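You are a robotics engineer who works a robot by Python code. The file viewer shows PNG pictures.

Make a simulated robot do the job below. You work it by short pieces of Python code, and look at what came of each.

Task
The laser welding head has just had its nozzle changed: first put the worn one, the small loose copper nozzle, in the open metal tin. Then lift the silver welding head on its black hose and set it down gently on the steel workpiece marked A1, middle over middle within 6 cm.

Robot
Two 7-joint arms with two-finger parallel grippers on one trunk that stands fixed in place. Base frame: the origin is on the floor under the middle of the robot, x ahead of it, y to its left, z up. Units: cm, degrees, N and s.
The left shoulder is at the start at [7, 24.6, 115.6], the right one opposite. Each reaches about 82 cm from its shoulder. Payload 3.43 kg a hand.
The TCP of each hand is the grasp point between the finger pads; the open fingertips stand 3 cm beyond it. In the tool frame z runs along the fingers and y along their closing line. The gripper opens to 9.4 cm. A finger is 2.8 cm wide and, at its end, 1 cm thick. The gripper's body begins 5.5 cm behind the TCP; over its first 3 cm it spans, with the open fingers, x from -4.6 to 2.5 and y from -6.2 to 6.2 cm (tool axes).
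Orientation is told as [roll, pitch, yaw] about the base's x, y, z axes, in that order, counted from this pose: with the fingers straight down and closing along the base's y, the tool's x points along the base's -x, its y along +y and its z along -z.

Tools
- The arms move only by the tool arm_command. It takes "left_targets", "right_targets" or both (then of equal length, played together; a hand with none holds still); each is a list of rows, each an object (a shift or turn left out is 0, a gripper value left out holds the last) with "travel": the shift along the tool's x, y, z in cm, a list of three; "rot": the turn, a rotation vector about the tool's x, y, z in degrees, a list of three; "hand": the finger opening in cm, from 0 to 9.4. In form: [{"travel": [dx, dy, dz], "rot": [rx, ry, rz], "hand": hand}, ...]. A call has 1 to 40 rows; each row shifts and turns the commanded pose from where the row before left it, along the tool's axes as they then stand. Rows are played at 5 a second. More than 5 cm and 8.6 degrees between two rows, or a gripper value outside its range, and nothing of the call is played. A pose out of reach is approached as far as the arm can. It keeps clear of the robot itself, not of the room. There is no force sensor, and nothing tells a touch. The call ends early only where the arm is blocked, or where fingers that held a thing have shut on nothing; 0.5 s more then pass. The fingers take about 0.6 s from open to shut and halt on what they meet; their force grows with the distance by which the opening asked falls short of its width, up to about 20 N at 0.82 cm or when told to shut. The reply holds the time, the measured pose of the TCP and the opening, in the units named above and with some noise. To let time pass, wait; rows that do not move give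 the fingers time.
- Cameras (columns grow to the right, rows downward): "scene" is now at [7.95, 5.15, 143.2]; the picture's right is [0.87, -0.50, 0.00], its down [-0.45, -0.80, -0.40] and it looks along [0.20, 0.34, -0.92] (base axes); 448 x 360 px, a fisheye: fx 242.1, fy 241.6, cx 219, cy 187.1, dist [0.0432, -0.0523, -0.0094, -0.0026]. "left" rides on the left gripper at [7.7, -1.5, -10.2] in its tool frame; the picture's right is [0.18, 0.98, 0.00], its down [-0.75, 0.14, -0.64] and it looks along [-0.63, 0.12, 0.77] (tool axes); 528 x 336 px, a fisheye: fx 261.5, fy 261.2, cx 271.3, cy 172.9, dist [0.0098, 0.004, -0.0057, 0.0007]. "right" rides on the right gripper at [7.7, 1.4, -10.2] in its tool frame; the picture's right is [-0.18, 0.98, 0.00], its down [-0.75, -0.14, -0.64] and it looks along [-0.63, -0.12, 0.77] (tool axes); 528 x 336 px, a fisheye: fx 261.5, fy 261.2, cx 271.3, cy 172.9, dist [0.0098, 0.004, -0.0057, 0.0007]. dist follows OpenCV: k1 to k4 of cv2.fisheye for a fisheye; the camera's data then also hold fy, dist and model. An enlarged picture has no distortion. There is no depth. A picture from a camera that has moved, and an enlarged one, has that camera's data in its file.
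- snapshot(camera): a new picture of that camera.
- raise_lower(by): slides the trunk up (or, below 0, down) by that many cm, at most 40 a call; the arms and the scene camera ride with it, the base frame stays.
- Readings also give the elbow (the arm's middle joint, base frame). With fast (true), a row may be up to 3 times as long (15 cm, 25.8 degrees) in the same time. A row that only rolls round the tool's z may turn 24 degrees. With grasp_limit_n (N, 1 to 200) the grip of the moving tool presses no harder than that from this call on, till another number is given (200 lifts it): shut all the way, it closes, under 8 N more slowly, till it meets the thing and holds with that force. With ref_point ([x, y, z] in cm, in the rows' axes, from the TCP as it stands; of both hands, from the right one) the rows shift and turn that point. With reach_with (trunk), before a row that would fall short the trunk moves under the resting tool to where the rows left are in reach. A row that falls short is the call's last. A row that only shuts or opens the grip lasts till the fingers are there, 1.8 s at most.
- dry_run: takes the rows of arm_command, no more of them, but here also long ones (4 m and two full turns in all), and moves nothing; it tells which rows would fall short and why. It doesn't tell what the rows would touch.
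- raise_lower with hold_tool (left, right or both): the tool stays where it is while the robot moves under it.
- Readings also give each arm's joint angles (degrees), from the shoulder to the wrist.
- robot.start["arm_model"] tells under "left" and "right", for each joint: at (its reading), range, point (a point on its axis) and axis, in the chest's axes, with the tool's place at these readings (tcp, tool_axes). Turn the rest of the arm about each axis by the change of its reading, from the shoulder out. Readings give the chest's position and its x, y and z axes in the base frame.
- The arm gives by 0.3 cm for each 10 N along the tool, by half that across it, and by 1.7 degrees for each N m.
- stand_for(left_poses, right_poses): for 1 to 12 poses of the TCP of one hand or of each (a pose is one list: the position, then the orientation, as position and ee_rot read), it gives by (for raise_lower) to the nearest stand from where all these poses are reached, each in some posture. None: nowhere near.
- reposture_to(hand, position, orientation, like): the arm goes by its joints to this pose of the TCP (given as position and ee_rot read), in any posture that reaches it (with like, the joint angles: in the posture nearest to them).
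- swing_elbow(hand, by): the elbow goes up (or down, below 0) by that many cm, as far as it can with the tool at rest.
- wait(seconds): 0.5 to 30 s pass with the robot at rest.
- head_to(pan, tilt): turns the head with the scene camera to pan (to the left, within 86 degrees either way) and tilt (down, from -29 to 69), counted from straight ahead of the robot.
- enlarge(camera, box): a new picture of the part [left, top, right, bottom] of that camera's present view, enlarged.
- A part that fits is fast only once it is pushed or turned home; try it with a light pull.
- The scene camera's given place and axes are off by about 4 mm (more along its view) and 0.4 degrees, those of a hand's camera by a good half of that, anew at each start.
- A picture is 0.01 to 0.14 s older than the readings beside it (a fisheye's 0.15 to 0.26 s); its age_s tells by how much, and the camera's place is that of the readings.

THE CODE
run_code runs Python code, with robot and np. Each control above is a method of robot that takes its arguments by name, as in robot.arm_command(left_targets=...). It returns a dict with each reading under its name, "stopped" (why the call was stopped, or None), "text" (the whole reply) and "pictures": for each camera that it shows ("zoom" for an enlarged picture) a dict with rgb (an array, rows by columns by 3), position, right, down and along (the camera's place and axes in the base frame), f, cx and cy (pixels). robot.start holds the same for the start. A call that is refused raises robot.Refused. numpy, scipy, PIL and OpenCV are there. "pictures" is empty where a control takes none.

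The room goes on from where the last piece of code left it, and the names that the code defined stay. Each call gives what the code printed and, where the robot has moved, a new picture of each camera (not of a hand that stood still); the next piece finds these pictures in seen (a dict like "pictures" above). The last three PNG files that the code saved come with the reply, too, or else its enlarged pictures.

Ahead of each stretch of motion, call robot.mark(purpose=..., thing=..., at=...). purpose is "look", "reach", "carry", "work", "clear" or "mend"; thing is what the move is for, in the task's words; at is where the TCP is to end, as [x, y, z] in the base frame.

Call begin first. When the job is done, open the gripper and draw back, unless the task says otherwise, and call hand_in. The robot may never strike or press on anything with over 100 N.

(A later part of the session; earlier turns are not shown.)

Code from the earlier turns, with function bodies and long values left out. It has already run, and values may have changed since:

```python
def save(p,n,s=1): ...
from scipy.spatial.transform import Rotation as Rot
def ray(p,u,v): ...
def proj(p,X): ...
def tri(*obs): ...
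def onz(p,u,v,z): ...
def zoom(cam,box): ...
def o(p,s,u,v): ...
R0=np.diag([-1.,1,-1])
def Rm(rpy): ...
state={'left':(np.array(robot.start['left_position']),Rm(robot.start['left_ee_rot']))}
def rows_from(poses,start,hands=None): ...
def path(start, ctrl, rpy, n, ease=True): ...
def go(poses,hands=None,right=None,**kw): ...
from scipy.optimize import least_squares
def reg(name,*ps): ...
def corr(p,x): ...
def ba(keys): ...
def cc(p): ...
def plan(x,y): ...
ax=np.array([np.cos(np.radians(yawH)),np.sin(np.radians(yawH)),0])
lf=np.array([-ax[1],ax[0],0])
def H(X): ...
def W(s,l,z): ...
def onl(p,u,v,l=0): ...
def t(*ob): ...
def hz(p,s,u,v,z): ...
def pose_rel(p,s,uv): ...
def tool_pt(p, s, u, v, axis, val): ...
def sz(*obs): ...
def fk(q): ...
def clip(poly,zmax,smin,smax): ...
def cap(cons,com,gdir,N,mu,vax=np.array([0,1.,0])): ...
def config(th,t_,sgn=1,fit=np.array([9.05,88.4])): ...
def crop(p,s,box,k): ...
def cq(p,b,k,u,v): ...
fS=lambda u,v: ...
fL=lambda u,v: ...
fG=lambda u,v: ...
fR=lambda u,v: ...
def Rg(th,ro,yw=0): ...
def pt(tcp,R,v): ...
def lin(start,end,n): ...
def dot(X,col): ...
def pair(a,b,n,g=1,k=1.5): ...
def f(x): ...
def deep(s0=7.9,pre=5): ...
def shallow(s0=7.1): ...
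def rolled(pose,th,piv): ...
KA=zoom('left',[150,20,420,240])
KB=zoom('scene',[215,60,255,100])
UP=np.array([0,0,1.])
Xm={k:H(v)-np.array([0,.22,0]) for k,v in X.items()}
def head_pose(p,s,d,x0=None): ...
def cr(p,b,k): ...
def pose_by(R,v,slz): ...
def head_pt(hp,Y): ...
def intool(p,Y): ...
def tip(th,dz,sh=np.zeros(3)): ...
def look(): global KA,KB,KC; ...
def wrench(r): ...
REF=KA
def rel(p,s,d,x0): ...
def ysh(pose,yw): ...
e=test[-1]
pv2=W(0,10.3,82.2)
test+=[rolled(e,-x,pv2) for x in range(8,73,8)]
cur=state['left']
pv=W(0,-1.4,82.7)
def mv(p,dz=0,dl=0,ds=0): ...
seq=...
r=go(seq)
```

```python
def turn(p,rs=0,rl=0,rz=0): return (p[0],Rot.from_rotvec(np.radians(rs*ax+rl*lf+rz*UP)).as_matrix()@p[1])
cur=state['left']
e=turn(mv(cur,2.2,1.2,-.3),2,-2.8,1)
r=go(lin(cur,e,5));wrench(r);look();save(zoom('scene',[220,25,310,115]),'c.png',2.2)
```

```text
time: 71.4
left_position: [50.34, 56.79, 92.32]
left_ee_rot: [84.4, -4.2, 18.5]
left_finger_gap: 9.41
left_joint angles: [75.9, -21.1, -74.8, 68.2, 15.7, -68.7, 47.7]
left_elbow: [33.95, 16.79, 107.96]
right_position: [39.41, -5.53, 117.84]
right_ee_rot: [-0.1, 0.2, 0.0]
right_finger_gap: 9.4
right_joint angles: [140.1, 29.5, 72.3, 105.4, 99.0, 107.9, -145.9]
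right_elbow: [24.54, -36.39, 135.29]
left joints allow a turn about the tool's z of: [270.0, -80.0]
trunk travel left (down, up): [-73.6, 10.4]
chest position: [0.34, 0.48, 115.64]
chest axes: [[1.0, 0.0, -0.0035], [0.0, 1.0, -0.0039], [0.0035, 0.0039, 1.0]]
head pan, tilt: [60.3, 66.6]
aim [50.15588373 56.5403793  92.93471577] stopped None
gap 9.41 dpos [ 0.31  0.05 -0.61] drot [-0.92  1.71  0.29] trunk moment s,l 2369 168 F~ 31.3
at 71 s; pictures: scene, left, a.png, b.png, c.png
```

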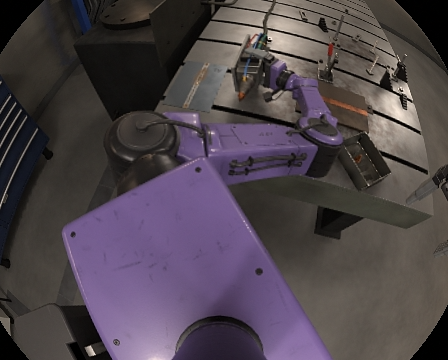

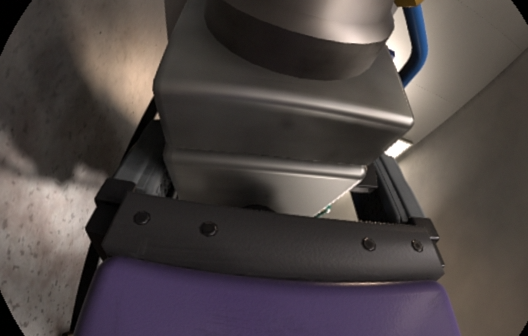

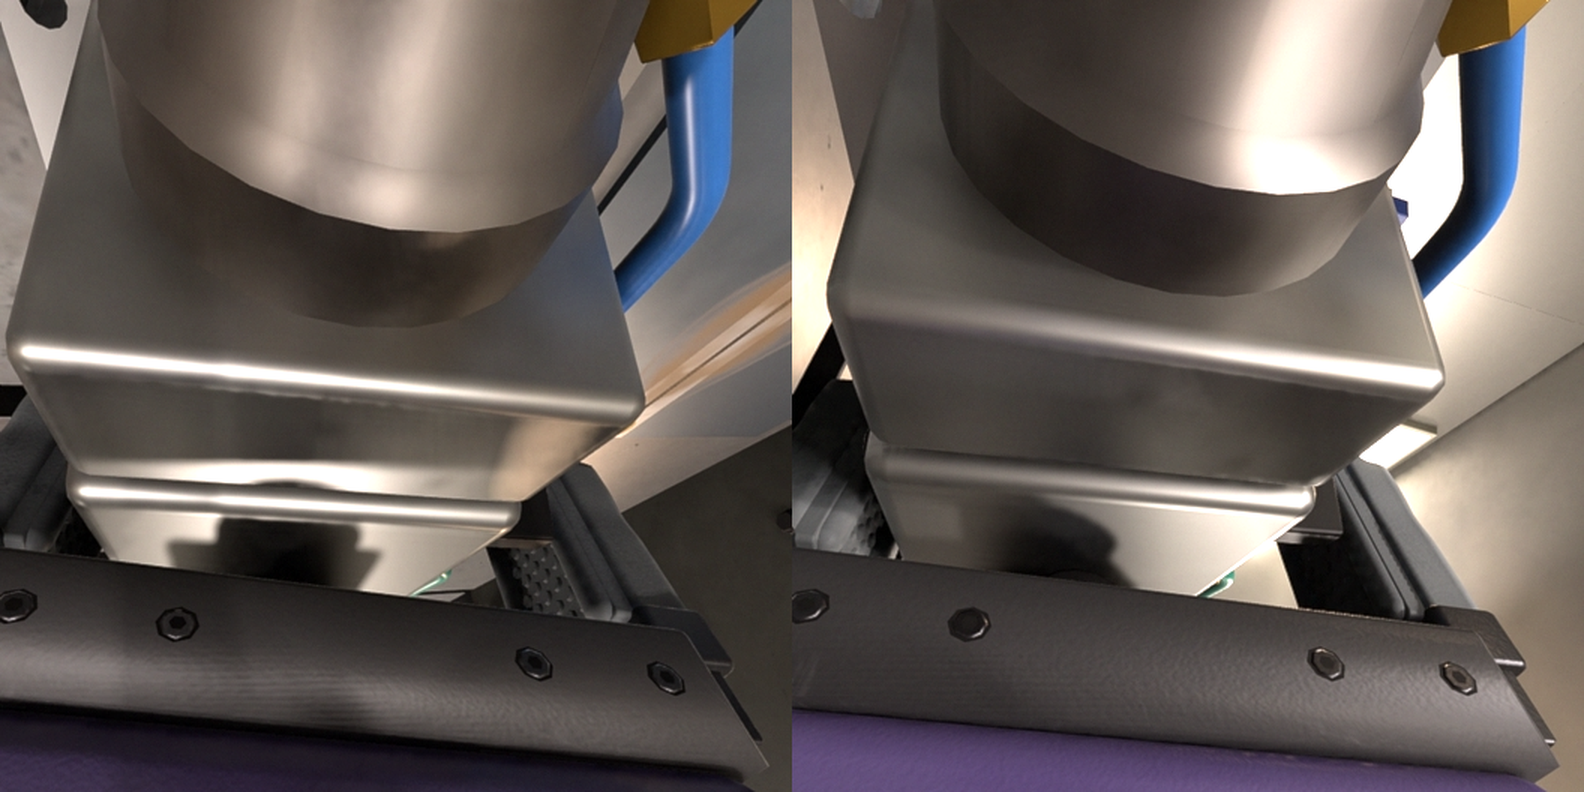

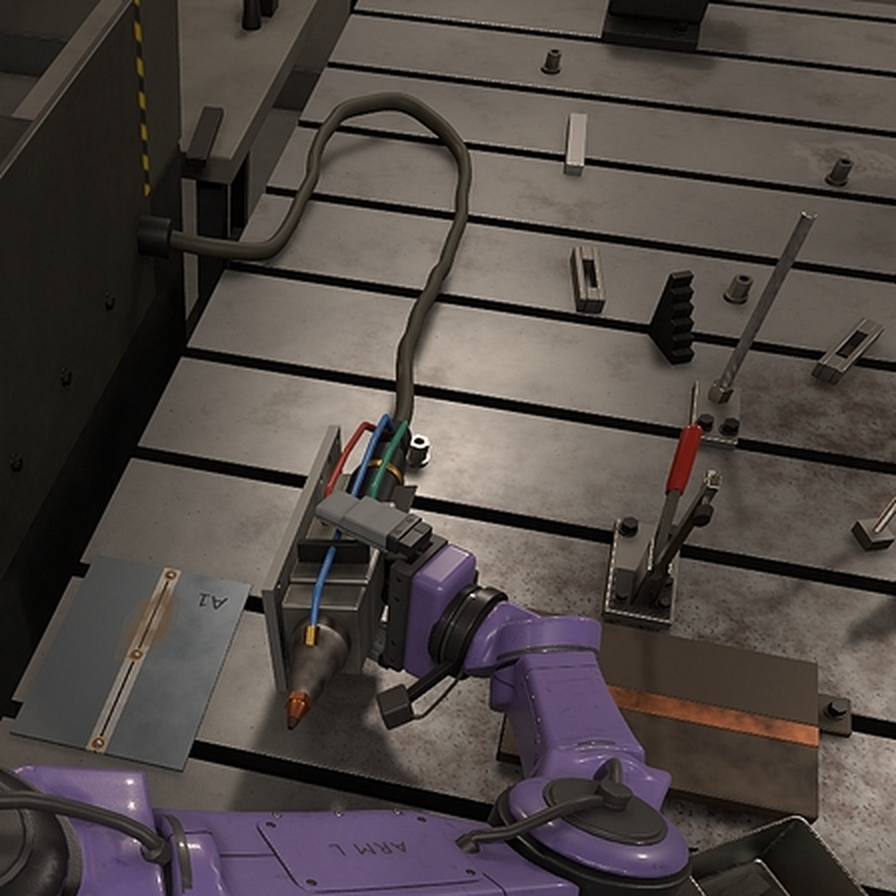

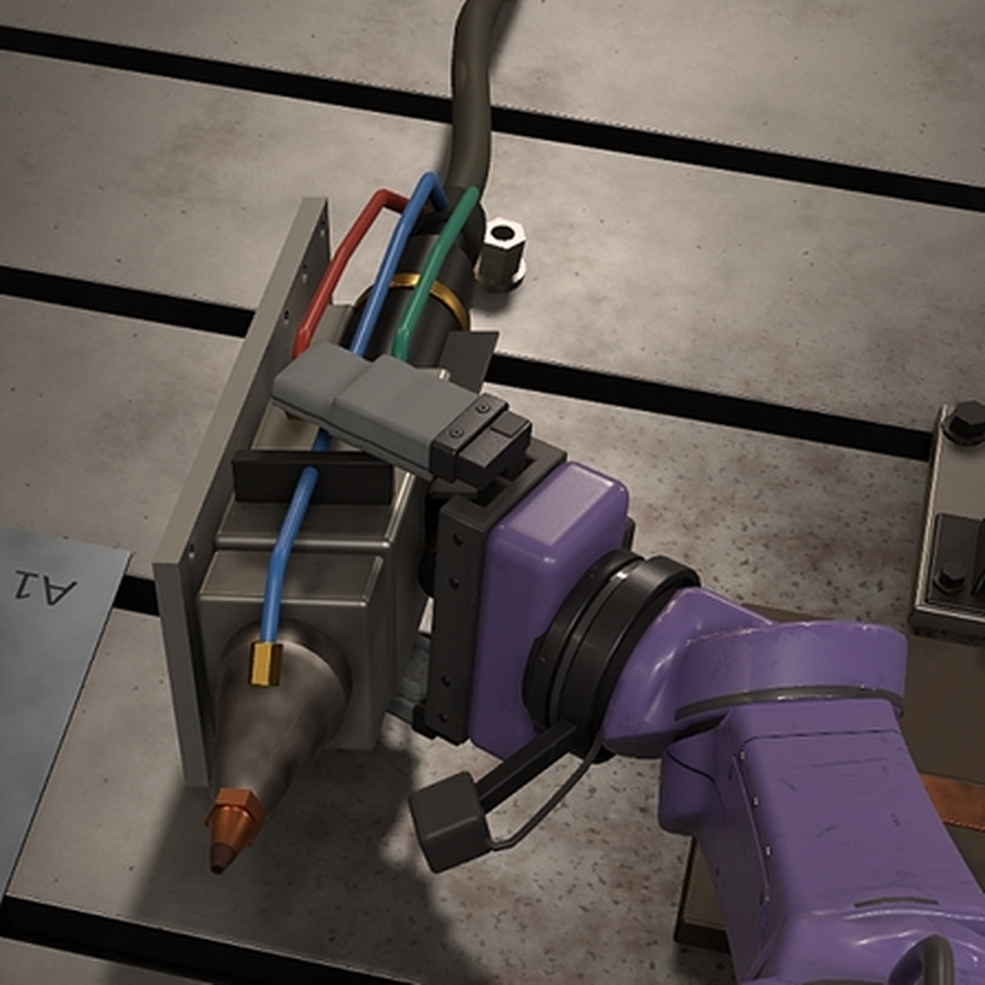

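```python
hp=rel(KA,1.5,dict(fbRf=(849-792,295),fbLf=(1432-792,380),bR=(886-792,464),bL=(1304-792,499),bro=(1341-792,534)),[0,5,2,77,0,0])
E0,E1=H(head_pt(hp,[-1.5,-5,81.95])),H(head_pt(hp,[21,-5,81.95]))
SS=zoom('scene',[220,25,310,115]);reg('scene',SS)
print('check',[(proj(cc(SS),head_pt(hp,Y))*2.2).round() for Y in ([-1.5,-5,81.95],[-1.5,5,81.95],[21,5,81.95],[-11.1,0,86.3])])
yw=-np.degrees(np.arctan2(E1[1]-E0[1],22.5));mid=(E0+E1)/2
dS,dL=3.6-mid[0],11.05-mid[1];print(yw,dS,dL)
cur=state['left'];e=turn(mv(cur,84.0-mid[2],dL,dS),0,0,yw)
rpy=Rot.from_matrix(e[1]@R0.T).as_euler('xyz',degrees=True)
seq=path(cur,[cur[0]+7.5*UP+2*lf-ax,e[0]+7.5*UP],rpy,14)
print(np.array([H(q[0]) for q in seq]))
tx=robot.dry_run(left_targets=rows_from(seq,state['left']))['text'];print(tx)
if 'every row' in tx:
    r=go(seq);wrench(r);look();save(zoom('scene',[165,35,265,135]),'c.png',2.2)
```

```text
(array([ 0.61,  5.66,  3.49, 79.25, -1.1 , -2.77]), np.float64(1.8)) {'brr': array([ 0.58,  4.45, -1.91]), 'b0': array([1.84, 4.26, 0.76]), 'com': array([-1.61, -1.14,  2.81]), 'rear': array([-19.48,  -1.86,  10.1 ])} edge [-0.88  1.09 85.58] [2.160e+01 7.000e-02 8.525e+01]
check [array([182., 770.]), array([150., 545.]), array([311., 183.]), array([205., 854.])]
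2.5956315409256403 -6.760000000000002 10.47
[[ 6.15 -3.43 93.44]
 [ 6.01 -3.17 94.18]
 [ 5.79 -2.78 95.08]
 [ 5.45 -2.21 96.06]
 [ 4.98 -1.45 97.02]
 [ 4.38 -0.49 97.86]
 [ 3.68  0.6  98.49]
 [ 2.92  1.75 98.91]
 [ 2.15  2.9  99.15]
 [ 1.42  4.   99.24]
 [ 0.76  4.98 99.23]
 [ 0.2   5.81 99.17]
 [-0.24  6.47 99.09]
 [-0.54  6.9  99.02]]
every row is in reach
time: 75.0
left_position: [38.12, 59.45, 98.39]
left_ee_rot: [85.3, -4.4, 20.1]
left_finger_gap: 9.41
left_joint angles: [104.0, -21.1, -48.5, 103.0, -30.0, -53.7, 70.0]
left_elbow: [34.52, 16.37, 120.42]
right_position: [39.37, -5.48, 117.86]
right_ee_rot: [-0.1, 0.2, 0.0]
right_finger_gap: 9.4
right_joint angles: [141.0, 29.3, 71.3, 105.4, 100.1, 107.1, -146.1]
right_elbow: [24.42, -36.33, 135.86]
left joints allow a turn about the tool's z of: [280.0, -10.0]
trunk travel left (down, up): [-73.6, 10.4]
chest position: [0.3, 0.53, 115.64]
chest axes: [[1.0, -0.0001, -0.003], [0.0001, 1.0, -0.0044], [0.003, 0.0044, 1.0]]
head pan, tilt: [60.3, 66.6]
aim [37.96848698 59.14534775 99.01971577] stopped None
gap 9.41 dpos [ 0.32  0.11 -0.63] drot [-0.25  1.12 -0.63] trunk moment s,l 2369 511 F~ 34.3
at 75 s; pictures: scene, left, a.png, b.png, c.png
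```

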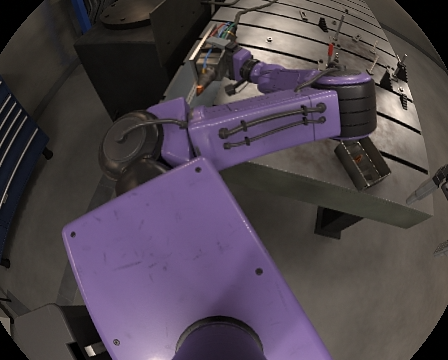

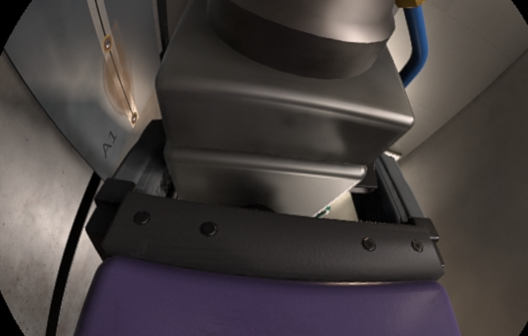

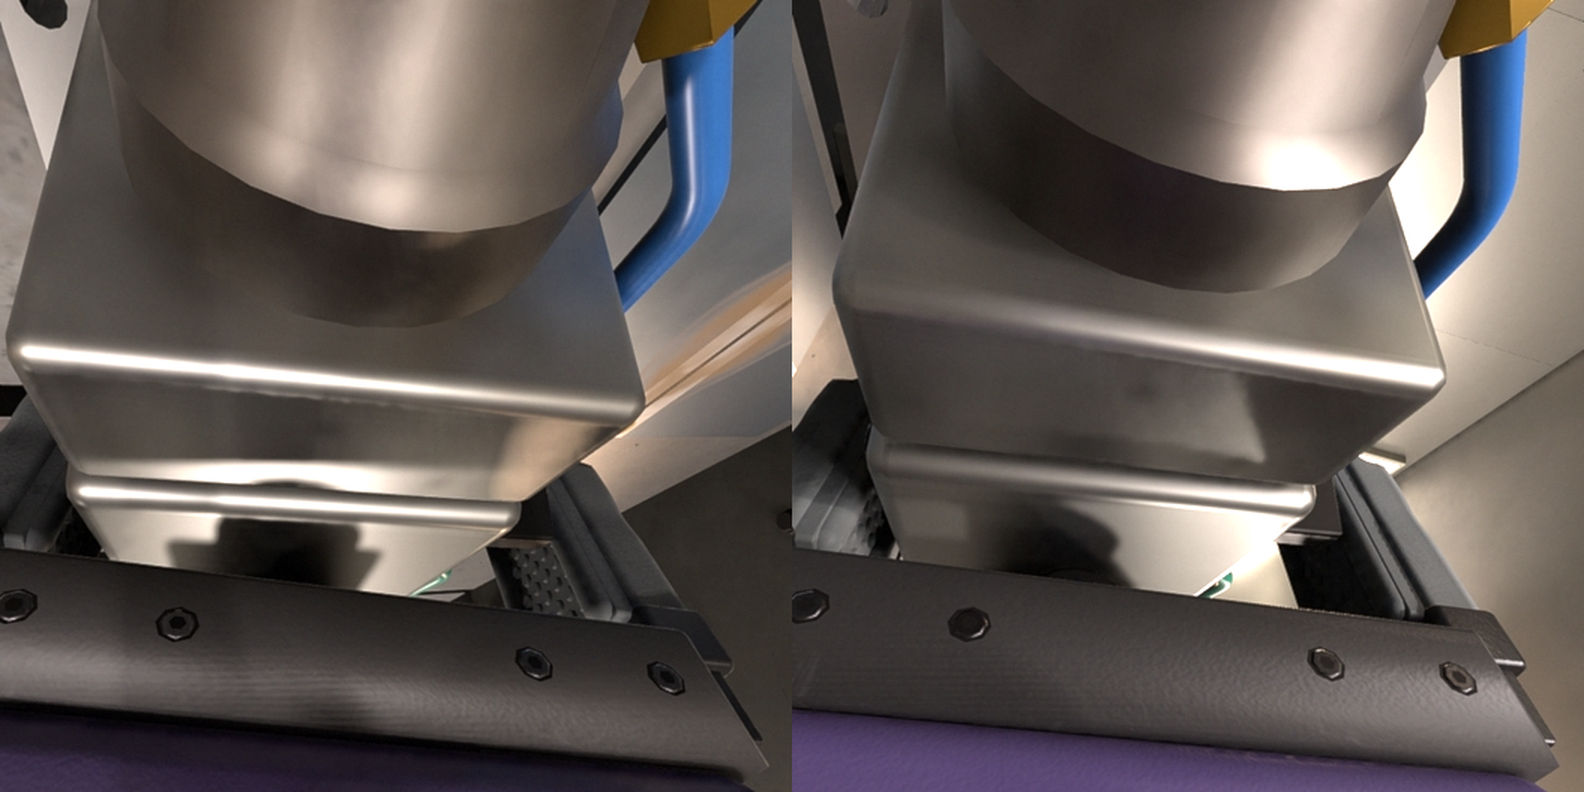

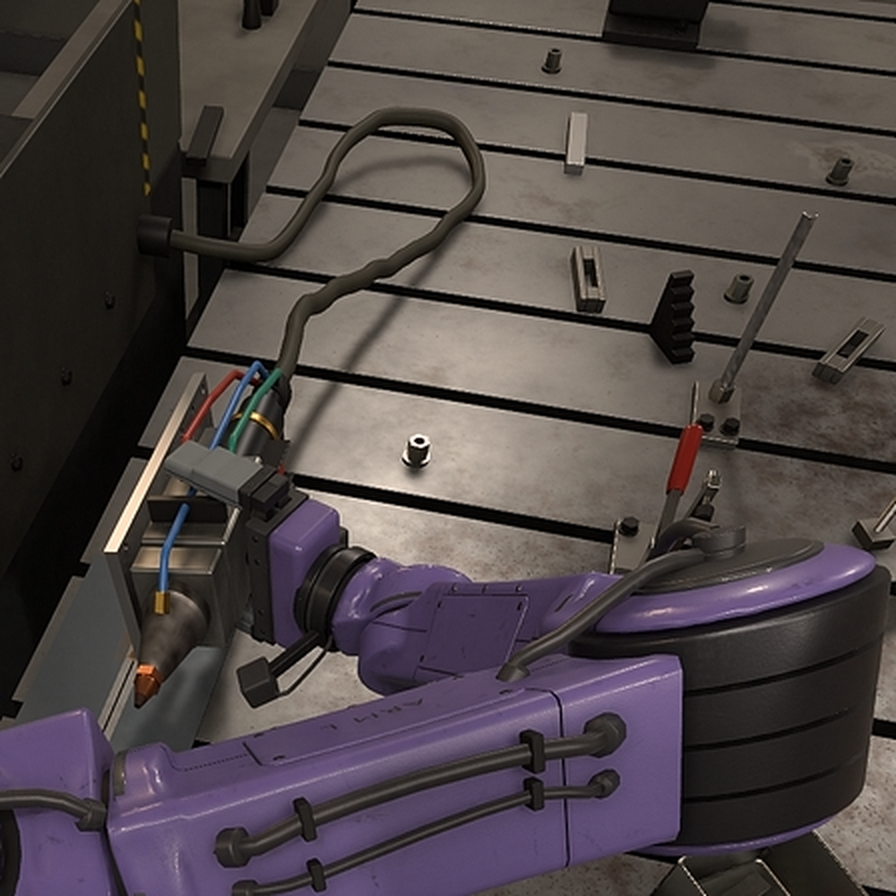

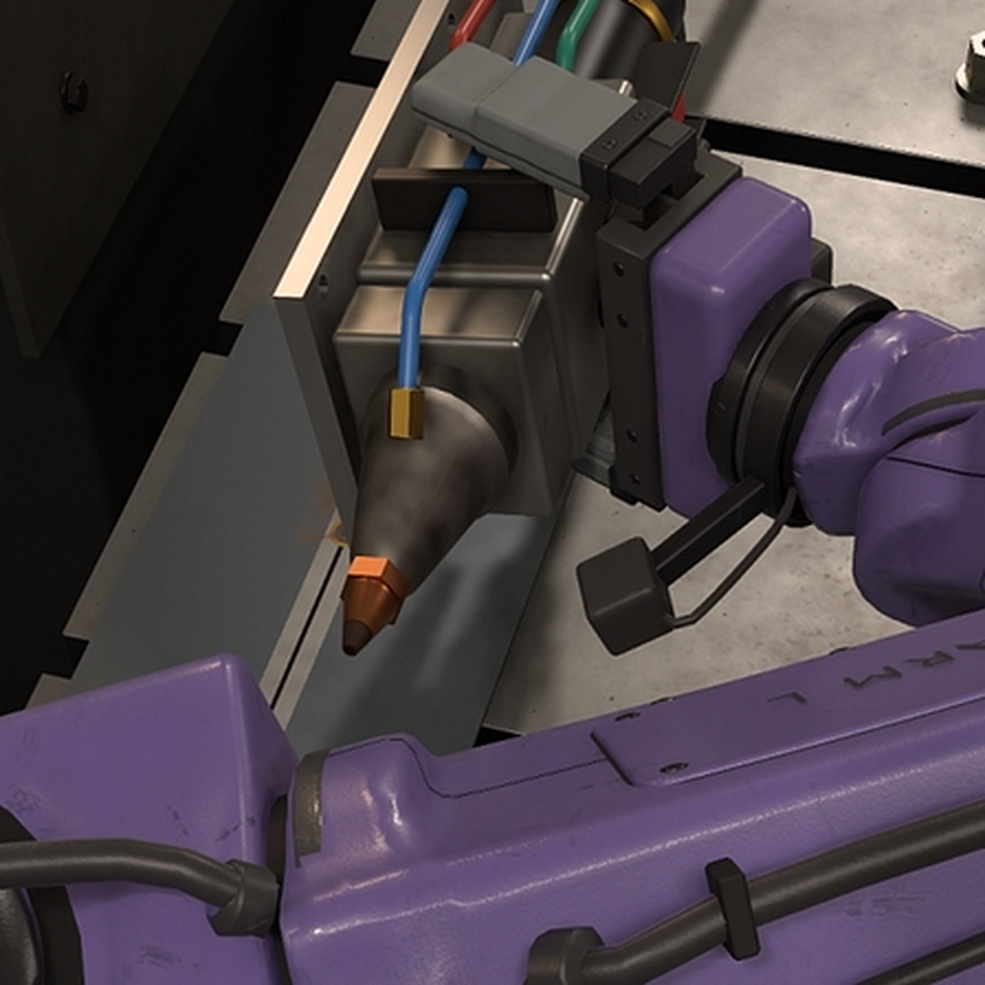

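```python
SS=zoom('scene',[165,35,265,135]);reg('scene',SS,KB);reg('left',KA)
Xm.update(tip=np.array([-11.1,0,86.3]),cFLb=np.array([-1.35,5,81.95]),cFLt=np.array([-1.35,5,82.73]),cRLb=np.array([21.1,5,81.95]),cRLt=np.array([21.1,5,82.73]),cFRb=np.array([-1.35,-5,81.95]),hFL=np.array([0.1,4.3,82.73]),hFR=np.array([.1,-4.3,82.73]),hRR=np.array([20.1,-4.3,82.73]))
def multi(obs,x0):
    c0=np.array([8,-5,81.95]);cams=[cc(p) for p,_,_ in obs]
    def f(x):
        R=Rot.from_rotvec(np.radians(x[3:])).as_matrix();res=[]
        for q,(p,s_,d) in zip(cams,obs):
            for k,uv in d.items(): oo,dd=ray(*o(q,s_,*uv));res+=list(np.cross(W(*(R@(Xm[k]-c0)+c0+x[:3]))-oo,dd))
        return np.array(res)
    s_=least_squares(f,np.array(x0,float));hp=(s_.x.round(2),np.abs(s_.fun).max().round(2))
    print(hp,'edge',H(head_pt(hp,[-1.35,-5,81.95])),H(head_pt(hp,[21.1,-5,81.95])));return hp
hp=multi([(KA,1.5,dict(fbRf=(853-792,285),fbLf=(1433-792,379),bR=(888-792,461),bL=(1305-792,498),bro=(1341-792,535))),
 (SS,2.2,dict(tip=(350,653),cFLb=(274,296),cFLt=(303,297),hFL=(324,287),fbLf=(516,343))),
 (KB,2,dict(cRLb=(193,373),cRLt=(205,374),cFLb=(104,552)))],[-6,16,9,80,0,0])
cur=state['left'];e=turn(mv(cur,-8.0,0,0),-5,0,0)
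seq=path(cur,[e[0]],Rot.from_matrix(e[1]@R0.T).as_euler('xyz',degrees=True),9)
e2=mv(e,-1.2);pv2=W(0,11,82.5);tx=robot.dry_run(left_targets=rows_from(seq+[e2]+[rolled(e2,-x,pv2) for x in range(5,78,5)],state['left']))['text'];print(tx)
if 'every row' in tx:
    r=go(seq);wrench(r);look();SS=zoom('scene',[165,35,265,135]);save(SS,'c.png',2.2)
```

```text
(array([-6.51, 15.96,  9.31, 78.46,  0.35, -0.9 ]), np.float64(0.17)) edge [-7.86 11.03 91.39] [14.59 10.86 91.08]
every row is in reach
time: 77.9
left_position: [38.13, 59.3, 90.51]
left_ee_rot: [81.1, -7.0, 20.9]
left_finger_gap: 9.41
left_joint angles: [100.6, -12.1, -39.2, 95.9, -35.6, -58.0, 83.2]
left_elbow: [35.7, 20.17, 118.71]
right_position: [39.12, -5.66, 117.86]
right_ee_rot: [-0.1, 0.2, 0.0]
right_finger_gap: 9.4
right_joint angles: [141.1, 29.2, 71.4, 105.3, 100.1, 107.2, -146.2]
right_elbow: [24.4, -36.31, 135.58]
left joints allow a turn about the tool's z of: [290.0, -110.0]
trunk travel left (down, up): [-73.6, 10.4]
chest position: [0.38, 0.5, 115.54]
chest axes: [[1.0, -0.0001, -0.0026], [0.0001, 1.0, -0.0041], [0.0026, 0.0041, 1.0]]
head pan, tilt: [60.3, 66.6]
aim [37.96848698 59.14534775 91.01971577] stopped None
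gap 9.41 dpos [ 0.22 -0.01 -0.51] drot [-0.13  0.45 -0.32] trunk moment s,l 2129 546 F~ 30.9
at 78 s; pictures: scene, left, a.png, b.png, c.png
```

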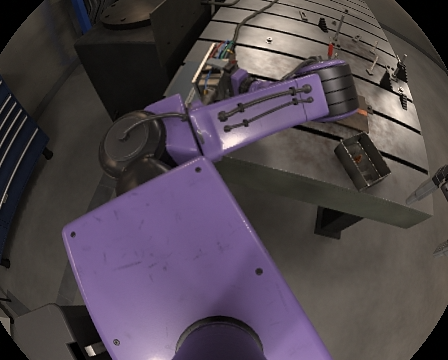

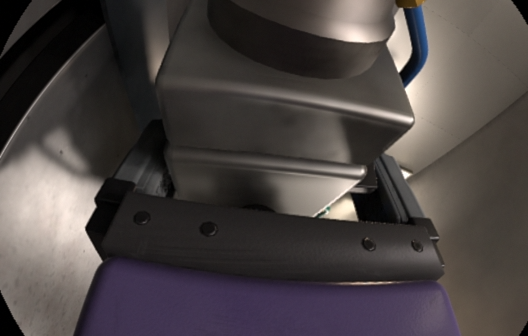

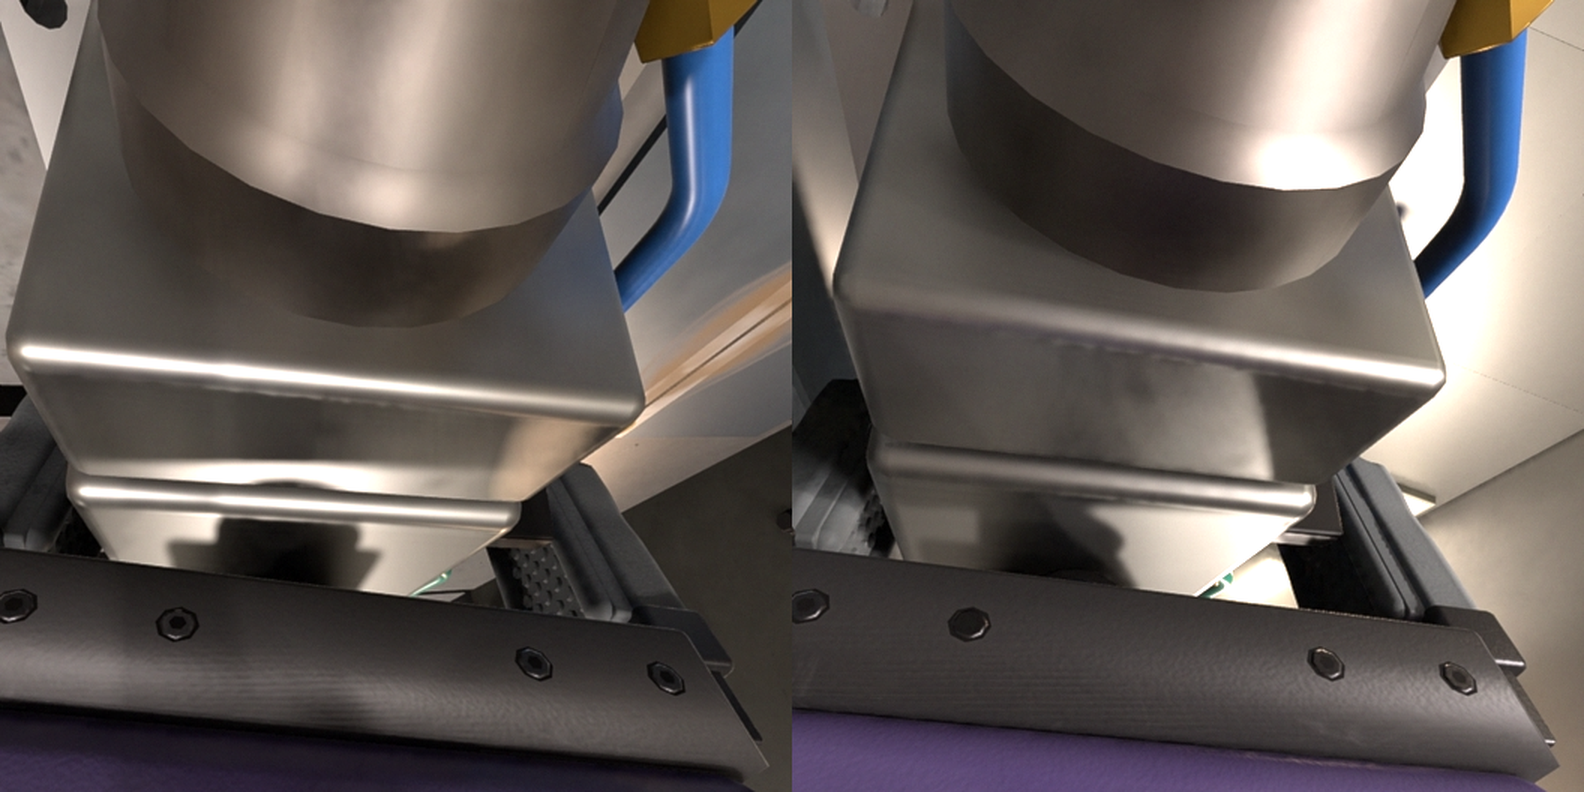

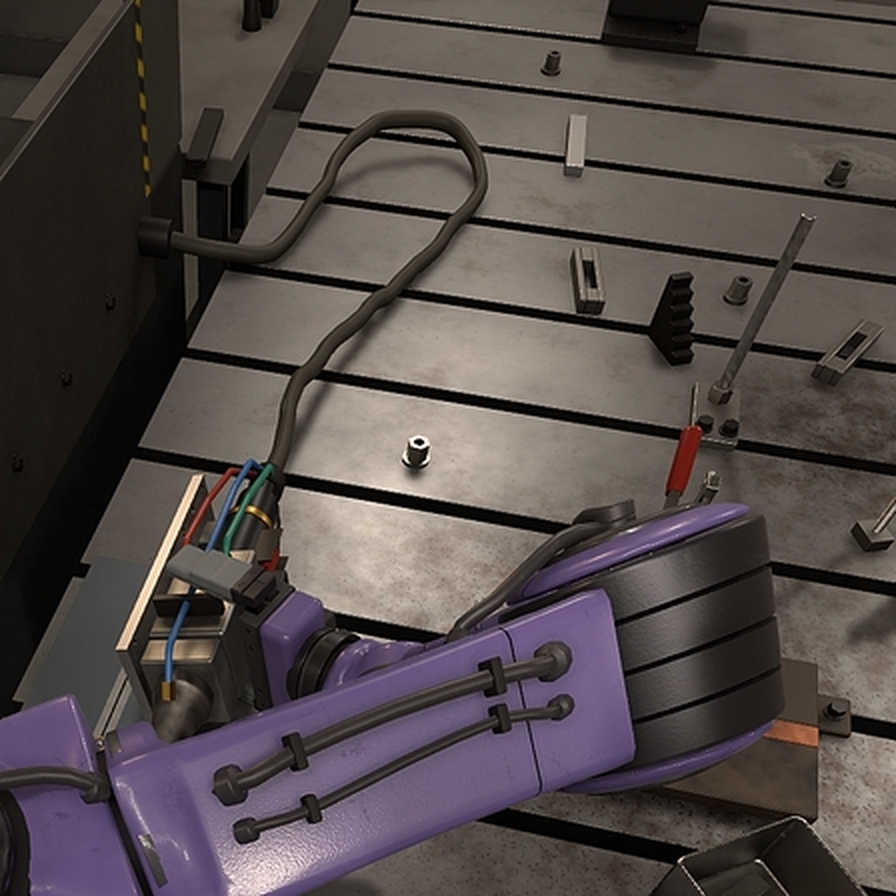

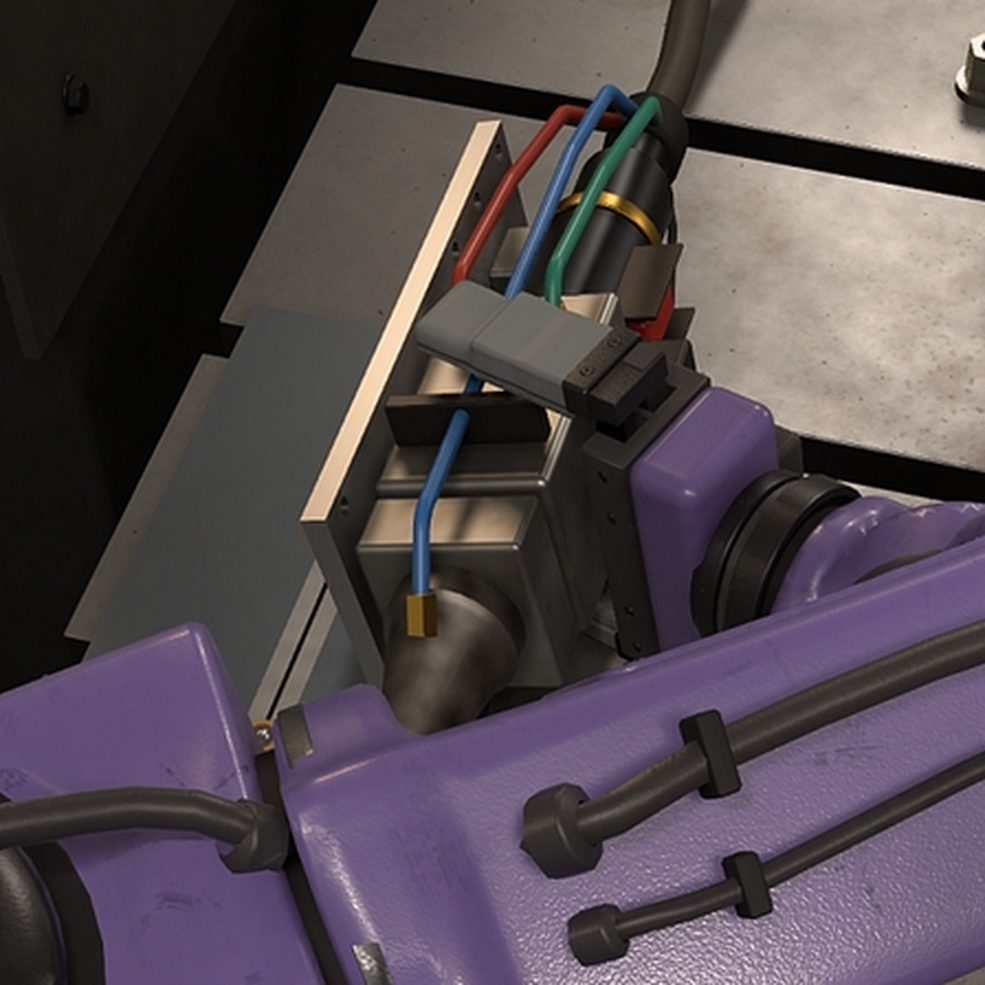

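```python
reg('scene',SS,KB);reg('left',KA)
hp=multi([(KA,1.5,dict(fbRf=(853-792,284),fbLf=(1433-792,379),bR=(888-792,460),bL=(1305-792,498),bro=(1341-792,535))),
 (SS,2.2,dict(cFLb=(300,519),cFLt=(325,520),hFL=(344,503),fbLf=(514,547),cRLb=(478,121),cRLt=(499,121)))],[-6,16,1,74,0,0])
E0,E1=H(head_pt(hp,[-1.35,-5,81.95])),H(head_pt(hp,[21.1,-5,81.95]));mid=(E0+E1)/2
pl=np.degrees(np.arctan2(E1[2]-E0[2],22.5));print(mid,pl)
cur=state['left'];e=turn(mv(cur,82.25-mid[2]-.3,0,0),-2,pl,0)
r=go(lin(cur,e,7));wrench(r);look();SS=zoom('scene',[165,35,265,135]);save(SS,'c.png',2.2)
```

```text
(array([-6.69, 15.21,  1.16, 73.33,  0.33, -0.27]), np.float64(0.21)) edge [-8.04 10.21 83.17] [14.41 10.21 83.02]
[ 3.185 10.21  83.095] -0.3819662047290399
time: 80.1
left_position: [38.21, 59.33, 89.57]
left_ee_rot: [79.8, -7.8, 21.3]
left_finger_gap: 9.41
left_joint angles: [99.8, -11.0, -38.6, 94.6, -35.4, -57.5, 83.7]
left_elbow: [35.67, 20.86, 118.22]
right_position: [39.1, -5.72, 117.84]
right_ee_rot: [0.0, 0.2, -0.1]
right_finger_gap: 9.4
right_joint angles: [141.0, 29.3, 71.3, 105.5, 100.1, 107.1, -146.0]
right_elbow: [24.59, -36.28, 135.74]
left joints allow a turn about the tool's z of: [290.0, -110.0]
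trunk travel left (down, up): [-73.6, 10.4]
chest position: [0.23, 0.38, 115.81]
chest axes: [[1.0, 0.0, -0.0021], [0.0, 1.0, -0.0033], [0.0021, 0.0033, 1.0]]
head pan, tilt: [60.3, 66.6]
aim [37.96848698 59.14534775 89.87471577] stopped None
gap 9.41 dpos [ 0.3  -0.04 -0.3 ] drot [ 0.36  0.62 -0.1 ] trunk moment s,l 1683 444 F~ 24.4
at 80 s; pictures: scene, left, a.png, b.png, c.png
```

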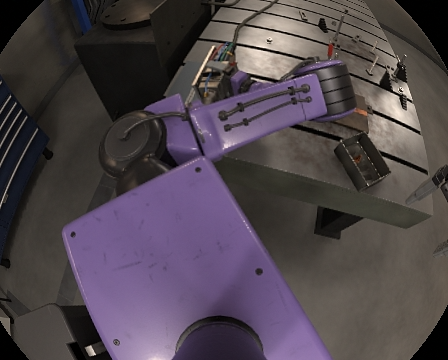

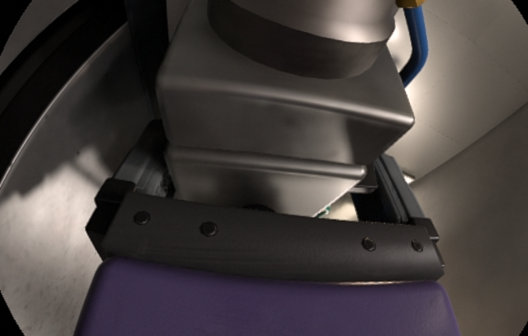

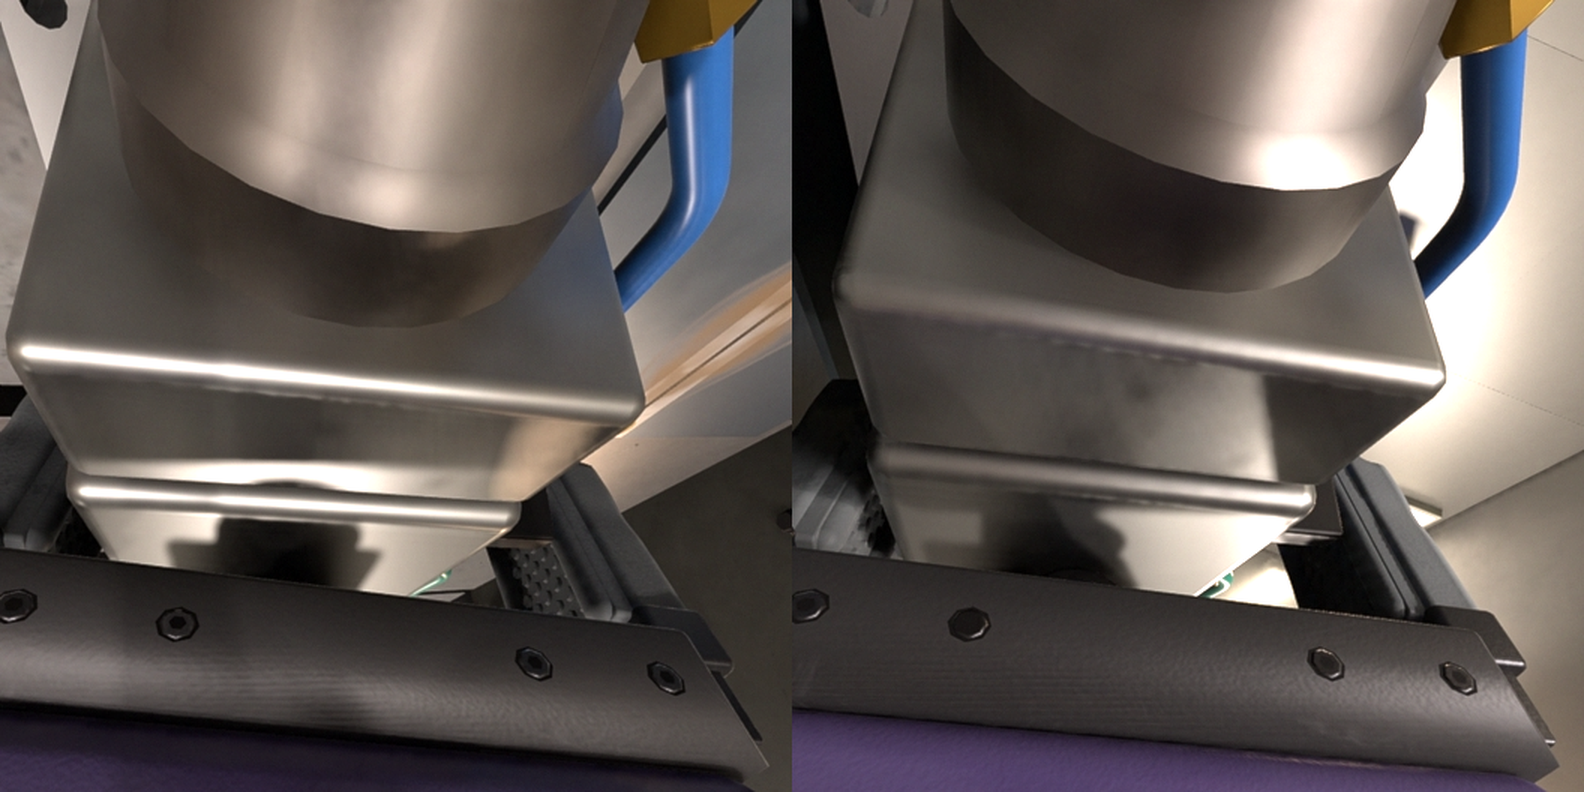

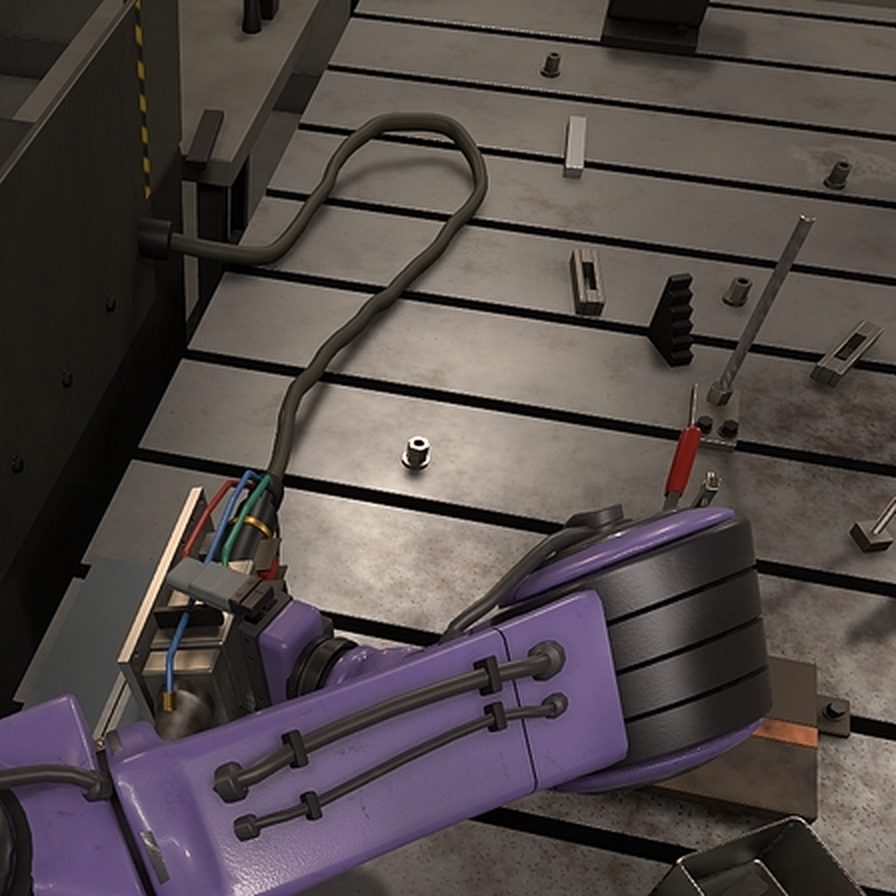

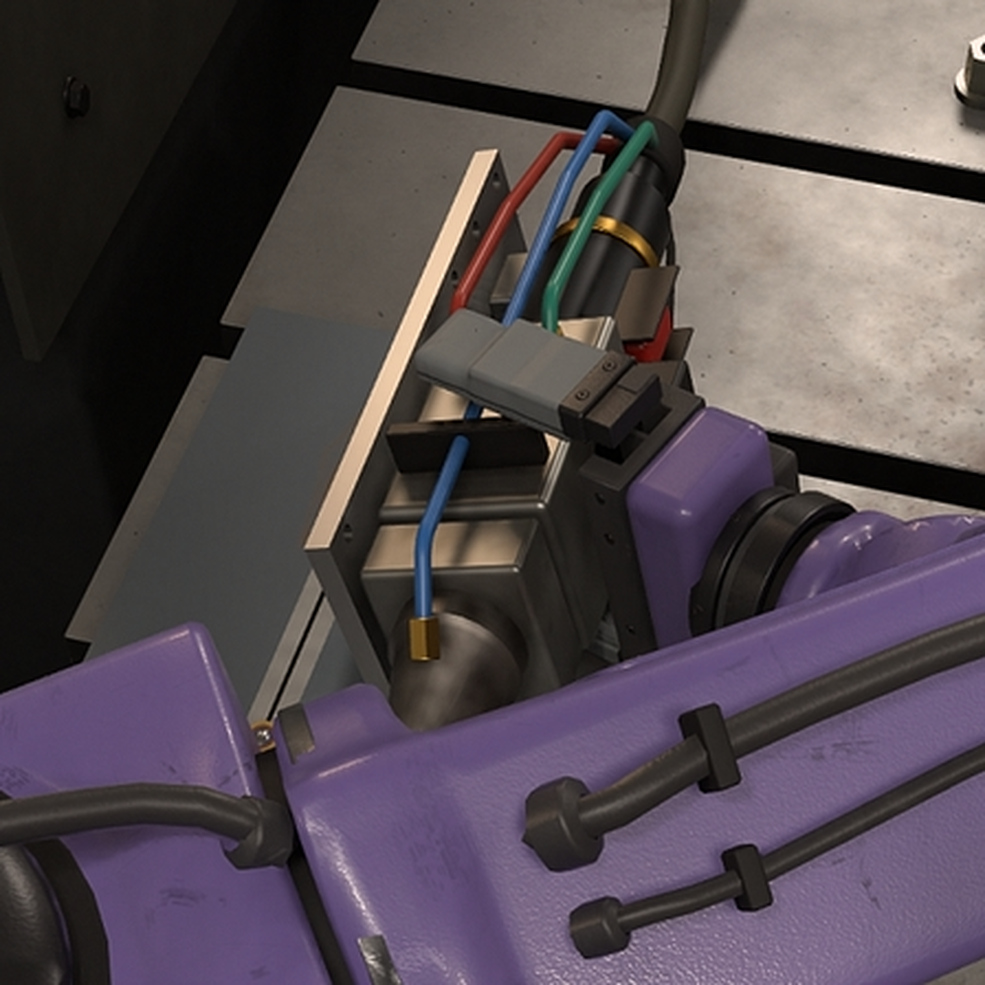

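```python
base=state['left'];pv=W(0,10.05,82.25+.3)
def back(x,dz,dl=0): return mv(rolled(base,-x,pv),dz,dl,.15)
r=go([back(x,d) for x,d in [(2,-.2),(5.5,-.38),(9.5,-.5),(14,-.55),(18,-.55)]]);wrench(r);look()
```

```text
time: 81.9
left_position: [36.52, 60.89, 90.15]
left_ee_rot: [63.4, -14.9, 23.9]
left_finger_gap: 9.4
left_joint angles: [110.5, -7.0, -39.2, 104.3, -46.4, -36.2, 83.2]
left_elbow: [34.79, 23.01, 123.65]
right_position: [39.11, -6.03, 117.86]
right_ee_rot: [0.1, 0.1, 0.0]
right_finger_gap: 9.4
right_joint angles: [141.0, 29.2, 71.3, 105.4, 100.1, 107.1, -146.1]
right_elbow: [24.59, -36.28, 135.74]
left joints allow a turn about the tool's z of: [280.0, -140.0]
trunk travel left (down, up): [-73.6, 10.4]
chest position: [0.25, 0.07, 115.62]
chest axes: [[1.0, -0.0002, -0.0013], [0.0002, 1.0, -0.0013], [0.0013, 0.0013, 1.0]]
head pan, tilt: [60.3, 66.6]
aim [36.36228722 60.95851718 89.93963357] stopped None
gap 9.4 dpos [ 0.06 -0.16  0.21] drot [ 0.81  0.1  -0.87] trunk moment s,l 721 33 F~ 10.5
at 82 s; pictures: scene, left, a.png, b.png, c.png
```

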